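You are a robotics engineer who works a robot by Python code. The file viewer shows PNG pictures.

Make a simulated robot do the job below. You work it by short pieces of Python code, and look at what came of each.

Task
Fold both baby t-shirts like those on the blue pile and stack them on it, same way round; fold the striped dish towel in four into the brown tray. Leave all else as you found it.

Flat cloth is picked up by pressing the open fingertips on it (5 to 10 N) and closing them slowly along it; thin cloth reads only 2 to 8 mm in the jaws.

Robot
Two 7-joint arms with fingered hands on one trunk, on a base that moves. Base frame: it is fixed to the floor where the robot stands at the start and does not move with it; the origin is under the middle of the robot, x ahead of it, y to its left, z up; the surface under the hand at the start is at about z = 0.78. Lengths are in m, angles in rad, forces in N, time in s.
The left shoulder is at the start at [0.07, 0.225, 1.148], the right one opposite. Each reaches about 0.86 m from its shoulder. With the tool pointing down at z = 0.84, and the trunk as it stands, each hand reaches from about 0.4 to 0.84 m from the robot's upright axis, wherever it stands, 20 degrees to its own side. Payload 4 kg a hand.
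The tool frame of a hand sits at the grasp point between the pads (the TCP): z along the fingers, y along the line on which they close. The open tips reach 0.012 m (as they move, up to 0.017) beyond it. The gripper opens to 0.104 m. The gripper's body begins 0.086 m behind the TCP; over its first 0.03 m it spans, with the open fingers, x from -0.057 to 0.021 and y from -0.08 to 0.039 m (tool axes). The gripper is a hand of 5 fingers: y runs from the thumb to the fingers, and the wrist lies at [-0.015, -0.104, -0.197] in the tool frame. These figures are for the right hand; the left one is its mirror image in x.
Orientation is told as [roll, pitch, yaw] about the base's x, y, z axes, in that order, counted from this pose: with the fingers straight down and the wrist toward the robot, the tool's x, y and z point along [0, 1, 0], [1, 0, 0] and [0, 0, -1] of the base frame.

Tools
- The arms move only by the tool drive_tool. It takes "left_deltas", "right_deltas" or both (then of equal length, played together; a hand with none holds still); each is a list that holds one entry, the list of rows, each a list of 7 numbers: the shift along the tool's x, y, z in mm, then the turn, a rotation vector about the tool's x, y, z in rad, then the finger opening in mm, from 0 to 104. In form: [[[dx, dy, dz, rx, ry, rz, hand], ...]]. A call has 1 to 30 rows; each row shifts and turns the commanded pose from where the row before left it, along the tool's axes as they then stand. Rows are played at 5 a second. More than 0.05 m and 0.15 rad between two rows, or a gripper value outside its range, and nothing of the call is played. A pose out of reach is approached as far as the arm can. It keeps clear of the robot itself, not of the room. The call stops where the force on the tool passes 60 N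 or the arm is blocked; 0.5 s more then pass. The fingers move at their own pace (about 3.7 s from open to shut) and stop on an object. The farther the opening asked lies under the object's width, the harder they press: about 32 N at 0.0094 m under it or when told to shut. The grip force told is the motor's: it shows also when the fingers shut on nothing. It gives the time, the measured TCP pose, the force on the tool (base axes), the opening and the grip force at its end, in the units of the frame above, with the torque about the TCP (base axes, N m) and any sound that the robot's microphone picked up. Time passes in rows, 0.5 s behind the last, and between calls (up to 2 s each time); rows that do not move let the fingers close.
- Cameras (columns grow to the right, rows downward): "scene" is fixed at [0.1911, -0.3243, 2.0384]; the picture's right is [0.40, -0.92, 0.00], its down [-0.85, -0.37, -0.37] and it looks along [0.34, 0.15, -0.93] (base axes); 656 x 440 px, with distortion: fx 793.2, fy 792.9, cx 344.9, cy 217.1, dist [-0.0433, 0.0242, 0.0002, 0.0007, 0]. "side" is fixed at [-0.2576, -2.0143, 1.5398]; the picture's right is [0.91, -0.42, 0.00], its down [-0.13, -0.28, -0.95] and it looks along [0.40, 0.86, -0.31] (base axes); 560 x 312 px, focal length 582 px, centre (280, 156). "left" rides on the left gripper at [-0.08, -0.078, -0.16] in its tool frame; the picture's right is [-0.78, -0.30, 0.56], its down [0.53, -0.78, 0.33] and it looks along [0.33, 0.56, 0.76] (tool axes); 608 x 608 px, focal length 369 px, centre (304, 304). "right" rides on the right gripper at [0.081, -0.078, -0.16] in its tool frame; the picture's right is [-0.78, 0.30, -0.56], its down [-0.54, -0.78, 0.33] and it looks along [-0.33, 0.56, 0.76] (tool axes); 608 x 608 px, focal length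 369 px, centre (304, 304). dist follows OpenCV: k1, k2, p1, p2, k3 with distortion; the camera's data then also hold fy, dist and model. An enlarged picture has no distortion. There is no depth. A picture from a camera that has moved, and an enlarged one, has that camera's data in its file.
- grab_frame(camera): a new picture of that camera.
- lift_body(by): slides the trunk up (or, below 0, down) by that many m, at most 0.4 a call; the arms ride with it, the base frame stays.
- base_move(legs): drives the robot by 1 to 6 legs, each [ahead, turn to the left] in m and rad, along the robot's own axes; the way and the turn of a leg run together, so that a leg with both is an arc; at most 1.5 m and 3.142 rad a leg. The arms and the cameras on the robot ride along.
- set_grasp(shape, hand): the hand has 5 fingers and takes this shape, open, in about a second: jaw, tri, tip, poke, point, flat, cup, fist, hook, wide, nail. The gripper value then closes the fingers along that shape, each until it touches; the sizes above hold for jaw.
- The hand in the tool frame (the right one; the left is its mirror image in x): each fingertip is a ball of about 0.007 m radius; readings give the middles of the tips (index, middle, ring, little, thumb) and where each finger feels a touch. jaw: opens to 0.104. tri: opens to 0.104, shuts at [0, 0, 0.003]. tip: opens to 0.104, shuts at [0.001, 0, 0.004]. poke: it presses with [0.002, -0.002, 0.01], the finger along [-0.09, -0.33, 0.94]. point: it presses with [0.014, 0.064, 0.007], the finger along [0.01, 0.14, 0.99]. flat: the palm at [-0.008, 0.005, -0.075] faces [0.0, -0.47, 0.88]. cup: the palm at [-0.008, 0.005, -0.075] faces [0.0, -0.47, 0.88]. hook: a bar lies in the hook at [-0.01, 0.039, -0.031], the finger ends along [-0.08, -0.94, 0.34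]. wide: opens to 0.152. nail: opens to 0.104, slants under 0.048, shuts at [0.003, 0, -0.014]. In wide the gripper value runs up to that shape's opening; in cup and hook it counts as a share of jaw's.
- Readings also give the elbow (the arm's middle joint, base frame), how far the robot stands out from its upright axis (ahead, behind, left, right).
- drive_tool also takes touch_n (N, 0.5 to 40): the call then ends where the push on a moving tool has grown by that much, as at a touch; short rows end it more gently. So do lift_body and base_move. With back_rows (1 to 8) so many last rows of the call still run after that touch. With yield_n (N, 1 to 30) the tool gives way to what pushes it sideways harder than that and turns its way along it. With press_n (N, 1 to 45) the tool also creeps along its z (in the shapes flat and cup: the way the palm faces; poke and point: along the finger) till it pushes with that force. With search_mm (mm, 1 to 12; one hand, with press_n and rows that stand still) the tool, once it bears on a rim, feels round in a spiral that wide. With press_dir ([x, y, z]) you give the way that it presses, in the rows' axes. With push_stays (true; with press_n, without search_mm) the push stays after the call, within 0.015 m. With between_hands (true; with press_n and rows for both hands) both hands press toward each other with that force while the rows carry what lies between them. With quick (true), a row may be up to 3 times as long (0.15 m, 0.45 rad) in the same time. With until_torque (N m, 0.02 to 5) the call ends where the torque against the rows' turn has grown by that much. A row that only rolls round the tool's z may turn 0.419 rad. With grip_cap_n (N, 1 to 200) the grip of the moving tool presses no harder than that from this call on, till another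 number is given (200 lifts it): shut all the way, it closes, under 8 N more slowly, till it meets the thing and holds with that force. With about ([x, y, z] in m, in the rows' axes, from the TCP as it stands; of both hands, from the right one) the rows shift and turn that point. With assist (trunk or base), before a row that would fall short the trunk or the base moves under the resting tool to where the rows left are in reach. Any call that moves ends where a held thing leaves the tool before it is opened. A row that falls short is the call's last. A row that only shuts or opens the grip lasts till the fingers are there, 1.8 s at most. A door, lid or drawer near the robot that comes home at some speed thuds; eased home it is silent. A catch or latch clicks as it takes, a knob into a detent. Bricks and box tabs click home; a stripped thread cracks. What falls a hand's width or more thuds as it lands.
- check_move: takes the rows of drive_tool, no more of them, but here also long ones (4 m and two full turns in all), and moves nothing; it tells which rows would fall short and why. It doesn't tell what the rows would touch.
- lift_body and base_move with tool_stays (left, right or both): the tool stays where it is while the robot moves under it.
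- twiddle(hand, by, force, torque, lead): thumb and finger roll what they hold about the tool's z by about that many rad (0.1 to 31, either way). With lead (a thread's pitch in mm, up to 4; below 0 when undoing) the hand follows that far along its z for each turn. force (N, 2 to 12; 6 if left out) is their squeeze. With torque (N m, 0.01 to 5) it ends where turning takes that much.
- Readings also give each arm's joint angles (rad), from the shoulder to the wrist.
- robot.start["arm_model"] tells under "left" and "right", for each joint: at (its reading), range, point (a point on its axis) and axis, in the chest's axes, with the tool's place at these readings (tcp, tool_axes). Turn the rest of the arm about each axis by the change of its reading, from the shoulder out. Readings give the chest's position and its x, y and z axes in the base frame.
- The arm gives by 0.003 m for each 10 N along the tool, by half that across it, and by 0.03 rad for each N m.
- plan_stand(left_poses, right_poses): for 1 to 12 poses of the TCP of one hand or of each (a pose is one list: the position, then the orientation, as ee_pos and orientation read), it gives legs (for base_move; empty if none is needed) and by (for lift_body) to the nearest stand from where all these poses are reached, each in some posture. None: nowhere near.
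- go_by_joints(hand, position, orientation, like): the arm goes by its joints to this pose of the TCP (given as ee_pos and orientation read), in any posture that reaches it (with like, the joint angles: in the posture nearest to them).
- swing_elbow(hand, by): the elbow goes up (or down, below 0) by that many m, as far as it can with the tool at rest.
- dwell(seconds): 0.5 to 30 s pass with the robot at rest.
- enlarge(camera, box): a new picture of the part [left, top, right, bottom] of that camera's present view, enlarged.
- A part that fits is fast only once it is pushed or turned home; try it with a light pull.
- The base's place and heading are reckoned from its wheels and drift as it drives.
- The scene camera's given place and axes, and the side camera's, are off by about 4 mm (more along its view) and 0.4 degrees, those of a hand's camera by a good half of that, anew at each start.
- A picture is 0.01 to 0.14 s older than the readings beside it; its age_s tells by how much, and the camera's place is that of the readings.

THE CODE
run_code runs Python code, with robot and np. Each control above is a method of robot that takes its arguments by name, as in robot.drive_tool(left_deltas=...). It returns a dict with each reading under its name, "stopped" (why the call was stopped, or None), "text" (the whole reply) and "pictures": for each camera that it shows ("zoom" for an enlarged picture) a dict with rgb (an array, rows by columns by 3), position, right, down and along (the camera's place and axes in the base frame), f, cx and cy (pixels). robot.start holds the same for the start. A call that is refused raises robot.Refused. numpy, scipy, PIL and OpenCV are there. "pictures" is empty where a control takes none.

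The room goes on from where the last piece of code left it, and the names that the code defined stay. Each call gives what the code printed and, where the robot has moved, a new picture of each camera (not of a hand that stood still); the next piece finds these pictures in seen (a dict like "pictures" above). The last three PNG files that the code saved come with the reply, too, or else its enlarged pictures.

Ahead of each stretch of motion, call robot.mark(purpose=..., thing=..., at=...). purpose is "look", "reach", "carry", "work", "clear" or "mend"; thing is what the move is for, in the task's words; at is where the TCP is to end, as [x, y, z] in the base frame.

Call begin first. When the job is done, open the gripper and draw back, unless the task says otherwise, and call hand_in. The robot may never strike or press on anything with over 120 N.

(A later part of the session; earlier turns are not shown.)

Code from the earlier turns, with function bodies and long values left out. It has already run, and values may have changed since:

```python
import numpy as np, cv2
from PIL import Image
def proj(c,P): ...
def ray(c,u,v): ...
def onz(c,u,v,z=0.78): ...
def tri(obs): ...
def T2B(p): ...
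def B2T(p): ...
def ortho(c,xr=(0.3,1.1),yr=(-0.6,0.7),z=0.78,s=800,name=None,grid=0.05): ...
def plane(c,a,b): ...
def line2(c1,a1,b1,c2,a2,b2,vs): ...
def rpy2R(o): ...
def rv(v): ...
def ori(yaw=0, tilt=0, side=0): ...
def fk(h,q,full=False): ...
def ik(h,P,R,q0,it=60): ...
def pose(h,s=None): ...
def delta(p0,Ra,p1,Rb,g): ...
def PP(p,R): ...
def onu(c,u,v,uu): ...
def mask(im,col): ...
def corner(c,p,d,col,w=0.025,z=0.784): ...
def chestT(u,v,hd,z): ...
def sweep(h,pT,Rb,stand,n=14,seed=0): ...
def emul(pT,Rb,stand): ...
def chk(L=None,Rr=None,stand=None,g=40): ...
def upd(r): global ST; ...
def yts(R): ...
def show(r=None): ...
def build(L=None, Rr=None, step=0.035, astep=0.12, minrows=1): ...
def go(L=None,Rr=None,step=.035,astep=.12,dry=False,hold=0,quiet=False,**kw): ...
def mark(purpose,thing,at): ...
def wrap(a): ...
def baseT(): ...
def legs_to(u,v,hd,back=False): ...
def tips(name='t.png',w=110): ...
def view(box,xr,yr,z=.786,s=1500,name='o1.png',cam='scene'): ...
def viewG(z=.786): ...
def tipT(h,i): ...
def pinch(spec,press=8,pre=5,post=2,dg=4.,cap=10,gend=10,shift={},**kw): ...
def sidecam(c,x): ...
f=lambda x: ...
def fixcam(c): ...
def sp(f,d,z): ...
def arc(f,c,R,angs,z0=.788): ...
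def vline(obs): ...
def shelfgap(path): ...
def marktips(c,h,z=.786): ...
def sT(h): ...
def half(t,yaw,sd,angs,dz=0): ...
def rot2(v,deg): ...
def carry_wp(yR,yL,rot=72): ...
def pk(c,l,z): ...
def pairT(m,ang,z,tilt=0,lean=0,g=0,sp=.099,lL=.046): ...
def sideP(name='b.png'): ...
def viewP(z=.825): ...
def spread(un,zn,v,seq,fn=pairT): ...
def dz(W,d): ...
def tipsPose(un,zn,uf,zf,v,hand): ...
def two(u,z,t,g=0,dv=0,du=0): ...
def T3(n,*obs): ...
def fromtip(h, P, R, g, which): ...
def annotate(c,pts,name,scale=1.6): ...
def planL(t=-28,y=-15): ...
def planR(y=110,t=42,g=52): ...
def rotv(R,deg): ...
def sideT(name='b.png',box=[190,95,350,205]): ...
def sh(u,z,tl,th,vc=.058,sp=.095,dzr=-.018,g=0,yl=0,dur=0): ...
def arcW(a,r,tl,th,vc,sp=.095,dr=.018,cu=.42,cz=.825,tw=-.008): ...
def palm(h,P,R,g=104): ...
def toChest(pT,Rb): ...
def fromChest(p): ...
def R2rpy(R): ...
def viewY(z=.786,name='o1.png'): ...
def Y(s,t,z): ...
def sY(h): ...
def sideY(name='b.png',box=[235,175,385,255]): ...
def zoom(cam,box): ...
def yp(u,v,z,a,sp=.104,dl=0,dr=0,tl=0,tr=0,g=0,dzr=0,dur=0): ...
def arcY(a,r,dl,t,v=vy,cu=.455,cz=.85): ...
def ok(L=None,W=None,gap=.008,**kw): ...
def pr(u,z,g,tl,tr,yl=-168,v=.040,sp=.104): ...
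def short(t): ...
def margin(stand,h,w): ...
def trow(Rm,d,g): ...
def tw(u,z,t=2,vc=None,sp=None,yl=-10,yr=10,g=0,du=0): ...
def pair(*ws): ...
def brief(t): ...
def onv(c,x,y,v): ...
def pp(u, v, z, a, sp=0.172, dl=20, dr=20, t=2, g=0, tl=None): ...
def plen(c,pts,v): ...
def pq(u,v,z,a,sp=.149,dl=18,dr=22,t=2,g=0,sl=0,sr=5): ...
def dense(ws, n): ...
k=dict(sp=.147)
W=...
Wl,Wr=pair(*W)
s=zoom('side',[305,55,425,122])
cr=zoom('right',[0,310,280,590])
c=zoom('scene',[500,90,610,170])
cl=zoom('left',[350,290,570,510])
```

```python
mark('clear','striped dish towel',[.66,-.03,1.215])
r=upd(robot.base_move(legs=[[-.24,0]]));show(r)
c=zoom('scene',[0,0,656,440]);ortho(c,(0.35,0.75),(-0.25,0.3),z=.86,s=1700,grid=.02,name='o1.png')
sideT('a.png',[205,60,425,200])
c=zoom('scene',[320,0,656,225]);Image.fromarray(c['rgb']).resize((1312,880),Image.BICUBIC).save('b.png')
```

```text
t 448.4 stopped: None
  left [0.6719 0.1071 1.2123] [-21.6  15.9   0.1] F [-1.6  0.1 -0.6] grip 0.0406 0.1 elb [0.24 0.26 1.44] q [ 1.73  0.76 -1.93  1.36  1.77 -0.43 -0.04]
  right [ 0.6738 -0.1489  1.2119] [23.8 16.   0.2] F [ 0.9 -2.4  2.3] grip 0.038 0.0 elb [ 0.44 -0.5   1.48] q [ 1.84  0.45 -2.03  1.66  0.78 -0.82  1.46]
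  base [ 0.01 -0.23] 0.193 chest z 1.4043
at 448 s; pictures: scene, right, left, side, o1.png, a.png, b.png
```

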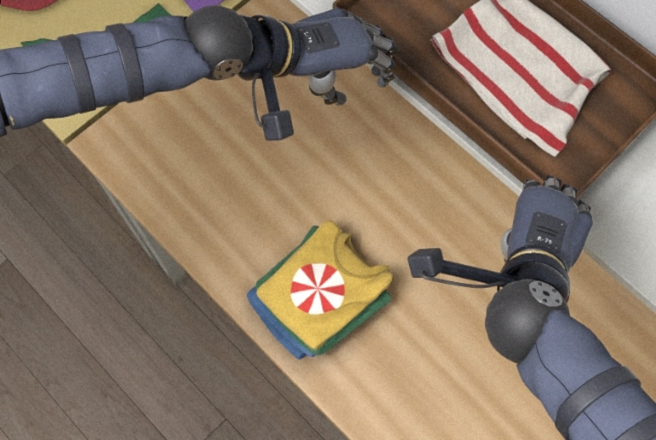

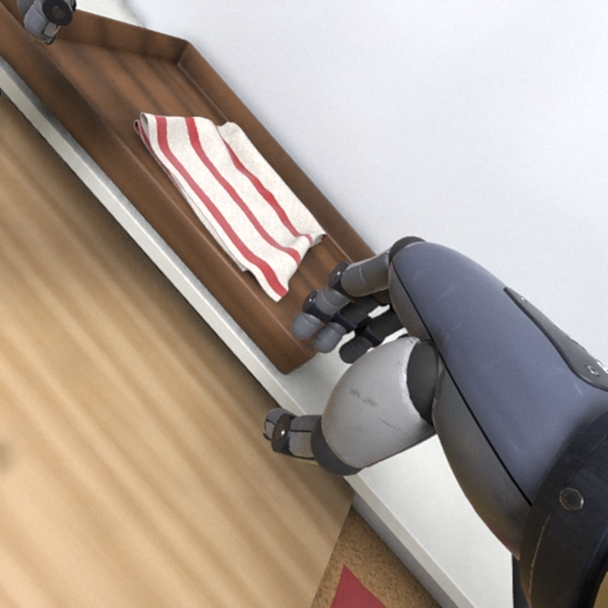

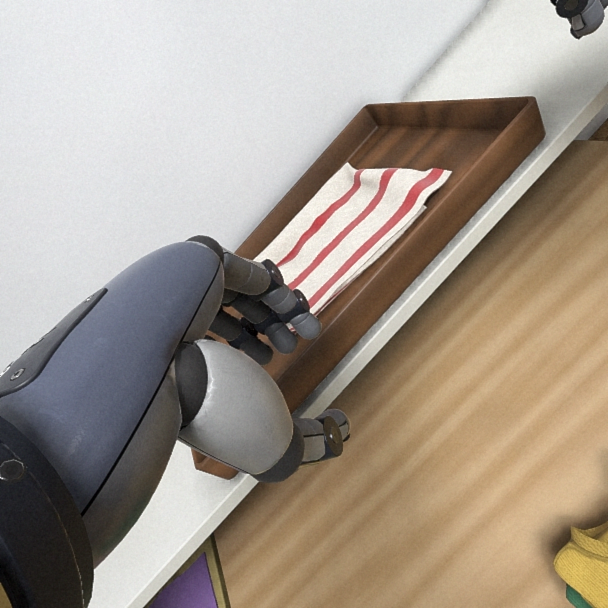

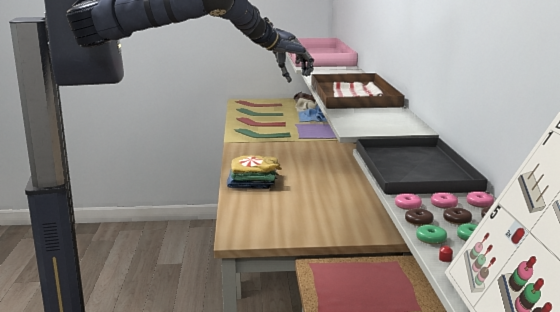

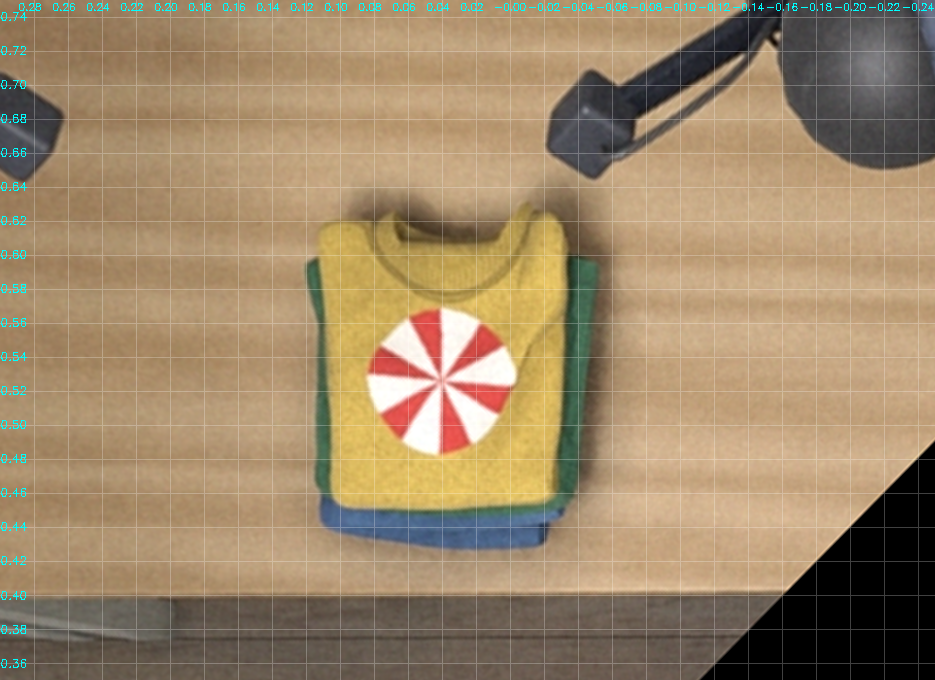

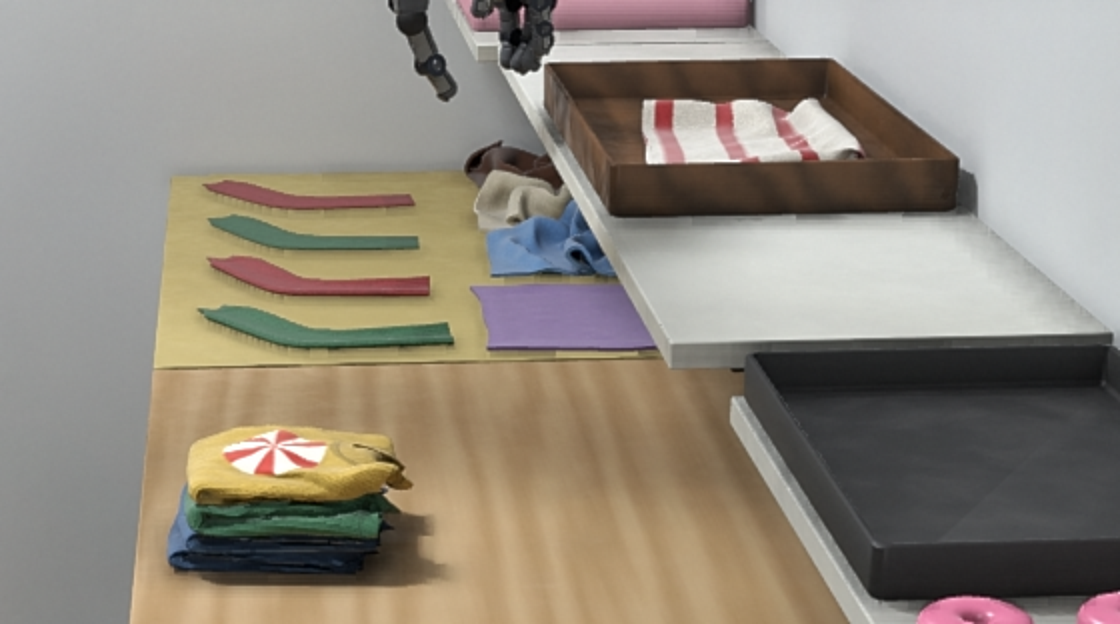

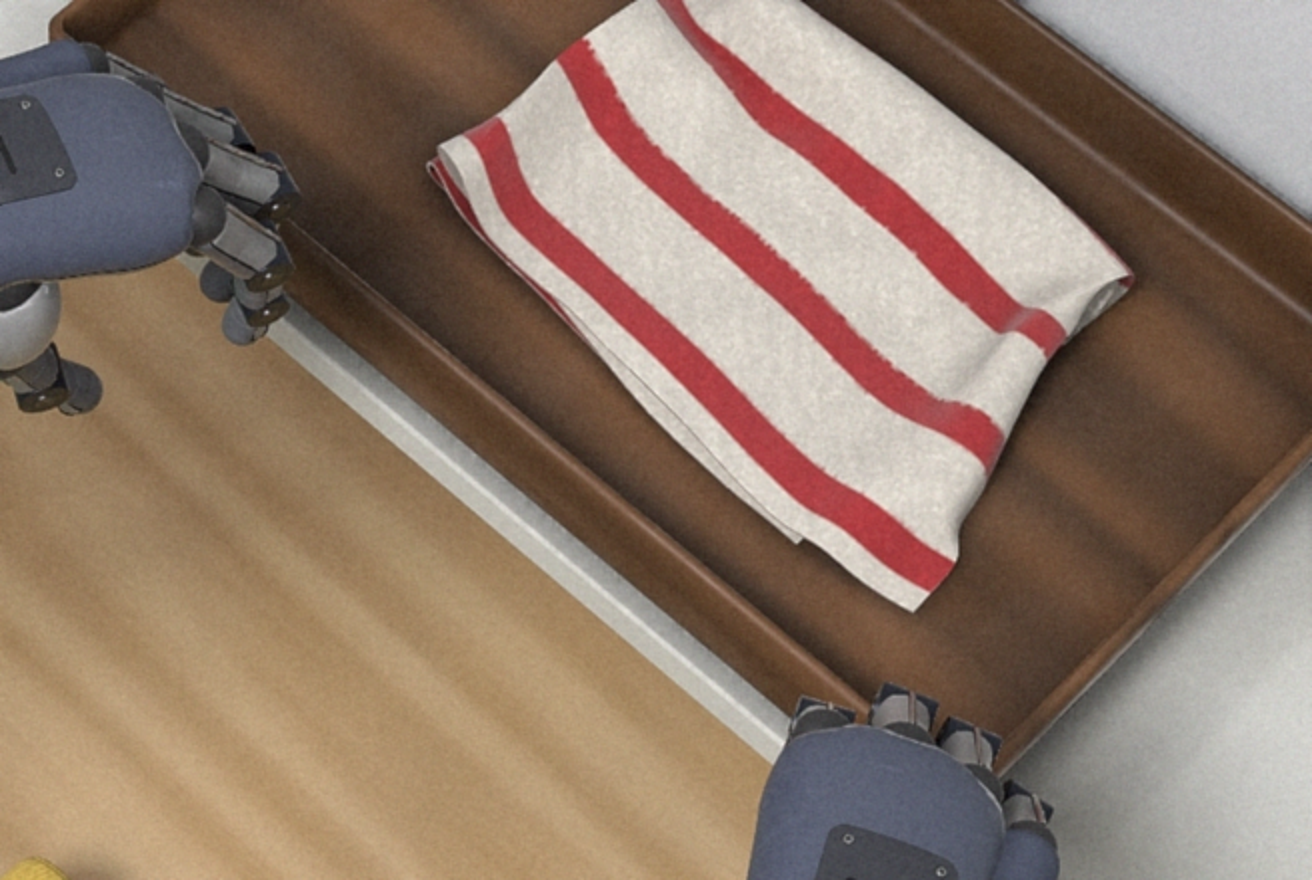

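```python
s0=robot.start['pictures'];sc=robot.grab_frame(camera='scene')['pictures']['scene']['rgb'];sd=robot.grab_frame(camera='side')['pictures']['side']['rgb']
Image.fromarray(np.hstack([s0['scene']['rgb'],sc])).save('a.png')
Image.fromarray(np.hstack([s0['side']['rgb'],sd])).resize((1680,468),Image.BICUBIC).save('b.png')
d=np.abs(cv2.GaussianBlur(s0['side']['rgb'],(3,3),0).astype(int)-cv2.GaussianBlur(sd,(3,3),0)).sum(2).clip(0,255).astype(np.uint8)
e=np.abs(cv2.GaussianBlur(s0['scene']['rgb'],(3,3),0).astype(int)-cv2.GaussianBlur(sc,(3,3),0)).sum(2).clip(0,255).astype(np.uint8)
o=np.zeros((440,656+560),np.uint8);o[:,:656]=e;o[:312,656:]=d;Image.fromarray(o).save('t.png')
```

```text
at 448 s; pictures: a.png, b.png, t.png
```

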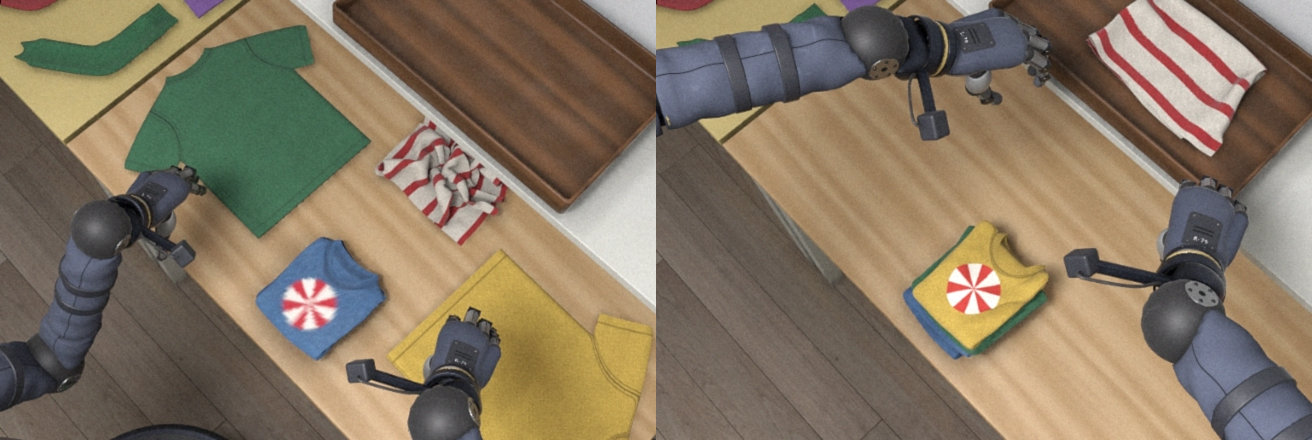

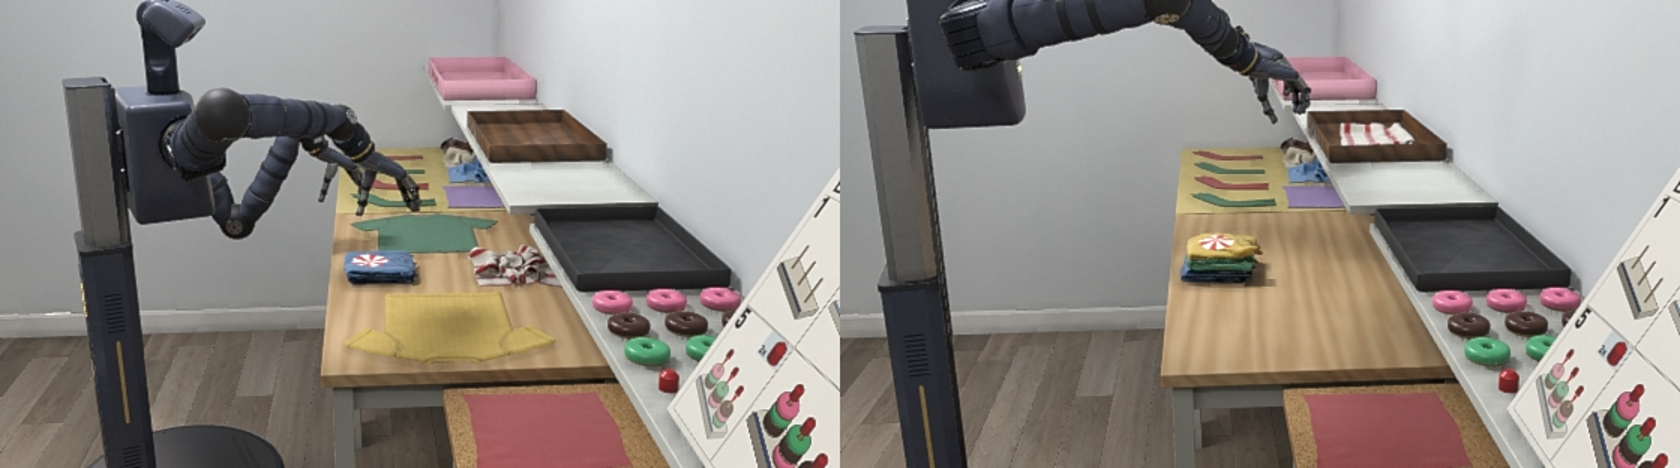

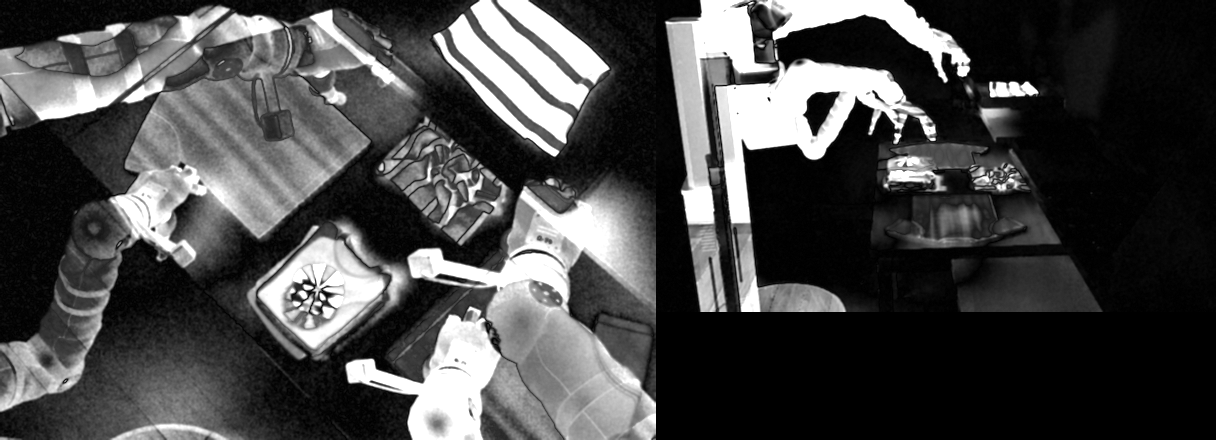

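Request:
hand_in()

```text
Handed in.
```

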